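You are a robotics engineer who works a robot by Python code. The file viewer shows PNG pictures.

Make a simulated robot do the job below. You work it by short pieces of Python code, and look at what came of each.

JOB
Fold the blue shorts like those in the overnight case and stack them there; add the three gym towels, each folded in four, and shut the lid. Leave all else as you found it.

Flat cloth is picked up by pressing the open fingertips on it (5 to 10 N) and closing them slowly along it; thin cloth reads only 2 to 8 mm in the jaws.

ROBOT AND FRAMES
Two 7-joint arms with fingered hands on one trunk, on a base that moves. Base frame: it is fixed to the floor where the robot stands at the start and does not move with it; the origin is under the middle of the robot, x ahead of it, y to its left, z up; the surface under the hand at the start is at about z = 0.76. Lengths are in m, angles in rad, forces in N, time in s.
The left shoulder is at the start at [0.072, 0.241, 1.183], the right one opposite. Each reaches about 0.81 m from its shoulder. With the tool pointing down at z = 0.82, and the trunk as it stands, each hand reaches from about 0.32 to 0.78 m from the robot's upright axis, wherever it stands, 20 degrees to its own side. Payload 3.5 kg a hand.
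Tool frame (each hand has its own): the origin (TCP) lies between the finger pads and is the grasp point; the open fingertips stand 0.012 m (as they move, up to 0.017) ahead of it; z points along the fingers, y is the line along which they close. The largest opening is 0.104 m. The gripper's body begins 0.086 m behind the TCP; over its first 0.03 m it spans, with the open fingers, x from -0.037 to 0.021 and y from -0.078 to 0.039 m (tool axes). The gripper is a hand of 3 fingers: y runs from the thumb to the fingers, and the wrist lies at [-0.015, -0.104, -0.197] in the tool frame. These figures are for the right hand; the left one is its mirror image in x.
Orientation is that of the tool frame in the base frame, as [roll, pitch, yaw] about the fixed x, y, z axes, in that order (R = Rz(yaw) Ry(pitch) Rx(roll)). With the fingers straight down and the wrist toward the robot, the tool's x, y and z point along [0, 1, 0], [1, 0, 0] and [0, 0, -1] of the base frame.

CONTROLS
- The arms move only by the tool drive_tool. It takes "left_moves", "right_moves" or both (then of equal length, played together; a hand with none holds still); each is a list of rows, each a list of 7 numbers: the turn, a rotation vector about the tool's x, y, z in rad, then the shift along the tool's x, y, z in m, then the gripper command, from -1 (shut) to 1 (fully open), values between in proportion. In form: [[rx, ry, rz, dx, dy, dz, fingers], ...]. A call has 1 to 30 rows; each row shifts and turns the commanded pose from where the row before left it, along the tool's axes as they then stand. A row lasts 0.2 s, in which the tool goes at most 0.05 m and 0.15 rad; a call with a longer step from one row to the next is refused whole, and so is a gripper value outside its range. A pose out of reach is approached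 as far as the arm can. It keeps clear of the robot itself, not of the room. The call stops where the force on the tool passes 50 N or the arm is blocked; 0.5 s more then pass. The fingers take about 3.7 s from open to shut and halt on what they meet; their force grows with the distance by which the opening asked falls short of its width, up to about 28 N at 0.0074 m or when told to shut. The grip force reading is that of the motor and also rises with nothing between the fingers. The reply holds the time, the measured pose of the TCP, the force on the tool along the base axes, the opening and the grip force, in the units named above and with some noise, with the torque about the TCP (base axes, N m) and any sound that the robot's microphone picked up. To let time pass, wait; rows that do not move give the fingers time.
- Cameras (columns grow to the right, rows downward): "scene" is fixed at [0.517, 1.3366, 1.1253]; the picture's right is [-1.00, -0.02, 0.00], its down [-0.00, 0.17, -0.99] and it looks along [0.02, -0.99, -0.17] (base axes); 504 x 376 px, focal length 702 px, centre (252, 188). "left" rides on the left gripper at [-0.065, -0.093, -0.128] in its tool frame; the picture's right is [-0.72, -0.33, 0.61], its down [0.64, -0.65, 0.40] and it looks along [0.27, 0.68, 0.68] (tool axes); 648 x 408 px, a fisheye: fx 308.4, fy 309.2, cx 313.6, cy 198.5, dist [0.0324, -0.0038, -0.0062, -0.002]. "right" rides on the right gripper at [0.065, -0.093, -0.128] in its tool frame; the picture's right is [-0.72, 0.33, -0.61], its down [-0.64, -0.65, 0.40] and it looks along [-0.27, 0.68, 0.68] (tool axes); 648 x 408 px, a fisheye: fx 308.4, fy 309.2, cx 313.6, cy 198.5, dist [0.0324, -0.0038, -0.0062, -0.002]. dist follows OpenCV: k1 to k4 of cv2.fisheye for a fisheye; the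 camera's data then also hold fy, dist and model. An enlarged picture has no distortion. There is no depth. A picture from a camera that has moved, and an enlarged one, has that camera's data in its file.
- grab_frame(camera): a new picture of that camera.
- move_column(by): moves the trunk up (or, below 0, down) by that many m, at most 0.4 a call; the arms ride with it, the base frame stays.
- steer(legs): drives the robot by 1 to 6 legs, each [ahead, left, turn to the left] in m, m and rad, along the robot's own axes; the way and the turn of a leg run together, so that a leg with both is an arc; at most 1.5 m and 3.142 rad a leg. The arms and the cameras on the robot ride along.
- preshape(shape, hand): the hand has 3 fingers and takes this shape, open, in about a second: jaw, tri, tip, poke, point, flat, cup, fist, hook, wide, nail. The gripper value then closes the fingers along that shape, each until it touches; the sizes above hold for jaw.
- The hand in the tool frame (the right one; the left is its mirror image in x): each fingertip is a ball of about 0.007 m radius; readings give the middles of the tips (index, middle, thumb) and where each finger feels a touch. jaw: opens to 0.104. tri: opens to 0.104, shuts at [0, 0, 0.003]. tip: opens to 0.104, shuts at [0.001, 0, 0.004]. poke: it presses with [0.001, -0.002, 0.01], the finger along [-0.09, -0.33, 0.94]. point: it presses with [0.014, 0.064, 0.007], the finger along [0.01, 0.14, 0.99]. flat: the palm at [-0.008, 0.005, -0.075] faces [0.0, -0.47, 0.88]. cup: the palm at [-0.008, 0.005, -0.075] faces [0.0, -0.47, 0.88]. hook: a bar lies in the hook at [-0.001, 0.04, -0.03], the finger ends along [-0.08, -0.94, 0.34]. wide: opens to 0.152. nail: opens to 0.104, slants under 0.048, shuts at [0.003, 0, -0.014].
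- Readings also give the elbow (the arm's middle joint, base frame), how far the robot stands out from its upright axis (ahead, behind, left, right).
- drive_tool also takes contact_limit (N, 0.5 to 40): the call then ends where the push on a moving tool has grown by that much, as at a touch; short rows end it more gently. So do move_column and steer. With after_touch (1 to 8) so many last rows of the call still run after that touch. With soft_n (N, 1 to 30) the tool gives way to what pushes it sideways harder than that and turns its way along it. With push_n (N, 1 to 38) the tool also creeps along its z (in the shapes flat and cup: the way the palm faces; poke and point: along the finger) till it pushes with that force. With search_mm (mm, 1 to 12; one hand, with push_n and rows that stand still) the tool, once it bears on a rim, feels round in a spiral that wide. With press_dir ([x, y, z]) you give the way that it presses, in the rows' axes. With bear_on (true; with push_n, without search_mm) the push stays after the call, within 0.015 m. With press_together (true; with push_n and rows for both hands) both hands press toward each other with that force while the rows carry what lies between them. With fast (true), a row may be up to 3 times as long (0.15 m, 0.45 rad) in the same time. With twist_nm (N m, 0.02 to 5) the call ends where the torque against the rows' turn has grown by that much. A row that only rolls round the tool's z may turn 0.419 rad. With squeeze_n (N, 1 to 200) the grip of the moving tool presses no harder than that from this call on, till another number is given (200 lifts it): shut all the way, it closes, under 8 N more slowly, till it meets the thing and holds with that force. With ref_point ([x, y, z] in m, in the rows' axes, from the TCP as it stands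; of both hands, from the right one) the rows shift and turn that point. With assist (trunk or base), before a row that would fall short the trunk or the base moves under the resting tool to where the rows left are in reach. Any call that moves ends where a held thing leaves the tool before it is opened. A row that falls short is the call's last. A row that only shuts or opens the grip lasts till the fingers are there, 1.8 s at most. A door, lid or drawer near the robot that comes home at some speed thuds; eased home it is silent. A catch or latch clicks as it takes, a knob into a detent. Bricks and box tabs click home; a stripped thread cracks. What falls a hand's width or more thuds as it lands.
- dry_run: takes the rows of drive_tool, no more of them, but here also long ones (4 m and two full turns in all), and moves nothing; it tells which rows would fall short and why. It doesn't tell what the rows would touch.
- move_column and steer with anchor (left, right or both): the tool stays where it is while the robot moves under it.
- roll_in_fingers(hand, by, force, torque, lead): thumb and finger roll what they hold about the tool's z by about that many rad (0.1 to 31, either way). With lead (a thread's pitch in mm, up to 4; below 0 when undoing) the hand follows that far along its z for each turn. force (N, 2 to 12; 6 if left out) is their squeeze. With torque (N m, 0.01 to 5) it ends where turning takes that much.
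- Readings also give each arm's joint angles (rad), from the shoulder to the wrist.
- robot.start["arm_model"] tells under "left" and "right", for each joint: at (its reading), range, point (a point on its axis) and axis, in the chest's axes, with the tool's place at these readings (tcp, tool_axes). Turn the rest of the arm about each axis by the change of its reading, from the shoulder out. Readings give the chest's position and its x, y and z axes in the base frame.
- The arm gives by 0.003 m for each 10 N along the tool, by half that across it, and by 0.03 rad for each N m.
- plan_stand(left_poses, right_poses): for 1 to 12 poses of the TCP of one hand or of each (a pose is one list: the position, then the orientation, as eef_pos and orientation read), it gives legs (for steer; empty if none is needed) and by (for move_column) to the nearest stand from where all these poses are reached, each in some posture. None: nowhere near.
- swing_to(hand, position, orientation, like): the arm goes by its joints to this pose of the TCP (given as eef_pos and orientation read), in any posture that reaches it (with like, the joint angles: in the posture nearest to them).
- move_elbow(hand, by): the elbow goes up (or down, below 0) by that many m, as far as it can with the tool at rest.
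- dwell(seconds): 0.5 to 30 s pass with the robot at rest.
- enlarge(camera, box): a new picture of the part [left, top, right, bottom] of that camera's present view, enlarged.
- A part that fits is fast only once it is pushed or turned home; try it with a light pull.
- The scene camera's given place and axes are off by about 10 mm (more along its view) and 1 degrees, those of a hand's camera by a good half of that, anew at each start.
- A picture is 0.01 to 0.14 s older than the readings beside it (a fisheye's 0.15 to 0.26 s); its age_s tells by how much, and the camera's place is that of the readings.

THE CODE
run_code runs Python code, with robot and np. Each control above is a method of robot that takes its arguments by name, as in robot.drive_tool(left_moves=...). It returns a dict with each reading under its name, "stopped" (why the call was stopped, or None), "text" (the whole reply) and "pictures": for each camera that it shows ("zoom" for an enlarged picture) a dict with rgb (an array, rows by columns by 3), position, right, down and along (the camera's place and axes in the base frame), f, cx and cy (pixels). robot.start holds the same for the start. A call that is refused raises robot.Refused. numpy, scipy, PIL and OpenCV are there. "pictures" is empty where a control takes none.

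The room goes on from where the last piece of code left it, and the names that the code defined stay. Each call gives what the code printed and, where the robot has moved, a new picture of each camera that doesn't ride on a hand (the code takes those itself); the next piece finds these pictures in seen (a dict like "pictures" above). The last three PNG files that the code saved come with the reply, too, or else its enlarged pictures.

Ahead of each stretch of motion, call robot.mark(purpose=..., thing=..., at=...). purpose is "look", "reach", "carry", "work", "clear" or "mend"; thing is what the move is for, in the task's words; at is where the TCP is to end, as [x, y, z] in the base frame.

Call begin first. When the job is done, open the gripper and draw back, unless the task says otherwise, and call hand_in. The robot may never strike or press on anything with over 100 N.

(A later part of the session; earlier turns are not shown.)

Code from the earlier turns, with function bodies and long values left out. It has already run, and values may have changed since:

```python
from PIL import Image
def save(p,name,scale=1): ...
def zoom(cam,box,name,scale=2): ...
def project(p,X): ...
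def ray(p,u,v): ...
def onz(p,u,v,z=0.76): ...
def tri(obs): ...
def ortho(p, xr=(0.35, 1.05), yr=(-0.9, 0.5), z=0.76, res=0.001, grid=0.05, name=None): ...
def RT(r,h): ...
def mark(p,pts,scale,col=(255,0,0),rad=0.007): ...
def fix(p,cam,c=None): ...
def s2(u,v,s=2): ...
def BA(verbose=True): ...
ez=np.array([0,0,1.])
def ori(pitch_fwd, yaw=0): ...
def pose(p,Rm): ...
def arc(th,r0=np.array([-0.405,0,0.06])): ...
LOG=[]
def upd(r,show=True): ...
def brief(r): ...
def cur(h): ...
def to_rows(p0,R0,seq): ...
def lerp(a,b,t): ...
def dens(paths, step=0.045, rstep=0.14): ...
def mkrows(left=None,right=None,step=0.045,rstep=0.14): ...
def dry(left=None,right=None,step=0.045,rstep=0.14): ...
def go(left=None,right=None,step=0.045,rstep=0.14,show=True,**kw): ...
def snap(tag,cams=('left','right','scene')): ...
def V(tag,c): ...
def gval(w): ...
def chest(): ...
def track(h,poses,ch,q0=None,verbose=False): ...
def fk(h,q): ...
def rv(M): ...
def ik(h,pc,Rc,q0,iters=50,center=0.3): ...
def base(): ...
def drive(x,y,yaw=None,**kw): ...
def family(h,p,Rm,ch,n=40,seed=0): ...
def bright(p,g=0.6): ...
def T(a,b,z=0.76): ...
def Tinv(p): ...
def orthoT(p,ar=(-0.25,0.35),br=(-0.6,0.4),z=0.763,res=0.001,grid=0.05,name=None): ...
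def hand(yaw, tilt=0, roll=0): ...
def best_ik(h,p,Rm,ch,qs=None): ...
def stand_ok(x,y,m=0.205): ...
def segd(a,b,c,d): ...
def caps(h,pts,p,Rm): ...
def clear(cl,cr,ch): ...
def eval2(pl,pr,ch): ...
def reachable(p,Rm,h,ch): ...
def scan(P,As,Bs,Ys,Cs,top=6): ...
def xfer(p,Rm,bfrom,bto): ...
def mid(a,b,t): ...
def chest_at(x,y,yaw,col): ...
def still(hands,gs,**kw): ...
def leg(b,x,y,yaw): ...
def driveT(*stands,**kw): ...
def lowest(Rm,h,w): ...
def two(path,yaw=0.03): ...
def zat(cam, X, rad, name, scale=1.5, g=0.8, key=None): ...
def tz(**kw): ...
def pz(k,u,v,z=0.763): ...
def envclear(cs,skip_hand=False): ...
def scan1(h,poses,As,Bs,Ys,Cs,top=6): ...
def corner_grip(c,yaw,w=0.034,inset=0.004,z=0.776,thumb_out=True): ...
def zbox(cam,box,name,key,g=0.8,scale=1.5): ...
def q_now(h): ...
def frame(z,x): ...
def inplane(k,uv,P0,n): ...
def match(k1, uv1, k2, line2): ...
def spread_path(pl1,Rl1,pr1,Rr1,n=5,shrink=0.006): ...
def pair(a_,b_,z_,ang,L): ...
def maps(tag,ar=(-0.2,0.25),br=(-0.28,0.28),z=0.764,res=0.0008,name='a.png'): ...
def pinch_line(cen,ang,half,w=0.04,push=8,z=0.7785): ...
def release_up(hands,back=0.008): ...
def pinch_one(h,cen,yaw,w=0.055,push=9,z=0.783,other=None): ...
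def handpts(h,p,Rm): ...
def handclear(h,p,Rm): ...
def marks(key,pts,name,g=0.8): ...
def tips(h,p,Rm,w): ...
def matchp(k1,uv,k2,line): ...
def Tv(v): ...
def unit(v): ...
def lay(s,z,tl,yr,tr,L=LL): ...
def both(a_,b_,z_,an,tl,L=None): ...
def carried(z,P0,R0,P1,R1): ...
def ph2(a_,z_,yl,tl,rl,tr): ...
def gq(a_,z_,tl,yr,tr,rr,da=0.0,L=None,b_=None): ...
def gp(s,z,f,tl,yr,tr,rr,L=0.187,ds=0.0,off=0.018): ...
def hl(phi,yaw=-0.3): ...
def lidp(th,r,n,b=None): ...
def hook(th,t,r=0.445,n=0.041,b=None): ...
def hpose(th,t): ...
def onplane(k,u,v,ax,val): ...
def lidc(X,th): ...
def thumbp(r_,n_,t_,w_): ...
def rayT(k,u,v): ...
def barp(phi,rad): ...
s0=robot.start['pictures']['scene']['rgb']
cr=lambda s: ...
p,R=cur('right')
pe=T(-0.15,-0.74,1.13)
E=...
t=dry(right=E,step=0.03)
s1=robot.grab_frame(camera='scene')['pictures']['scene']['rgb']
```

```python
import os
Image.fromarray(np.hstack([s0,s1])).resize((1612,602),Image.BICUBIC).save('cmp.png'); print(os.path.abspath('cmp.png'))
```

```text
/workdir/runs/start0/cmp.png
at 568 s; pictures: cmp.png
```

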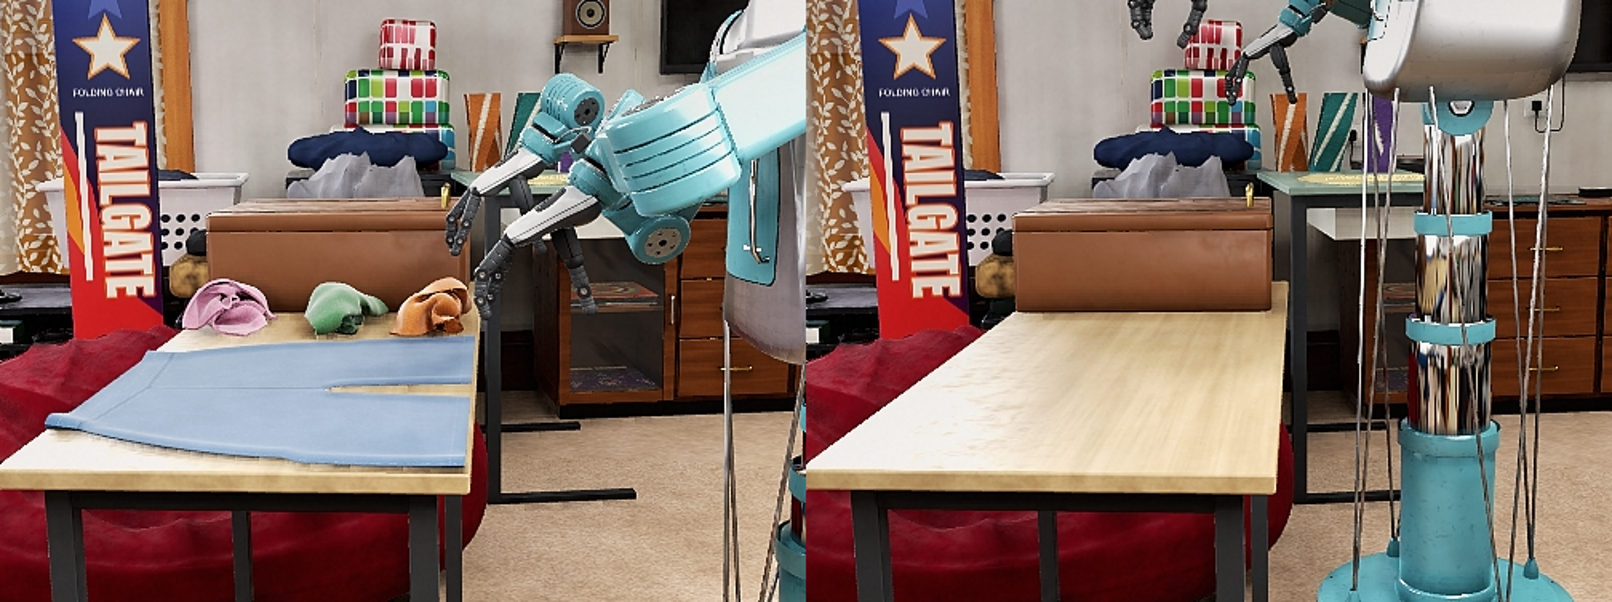

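Request:
hand_in()

```text
Handed in.
```

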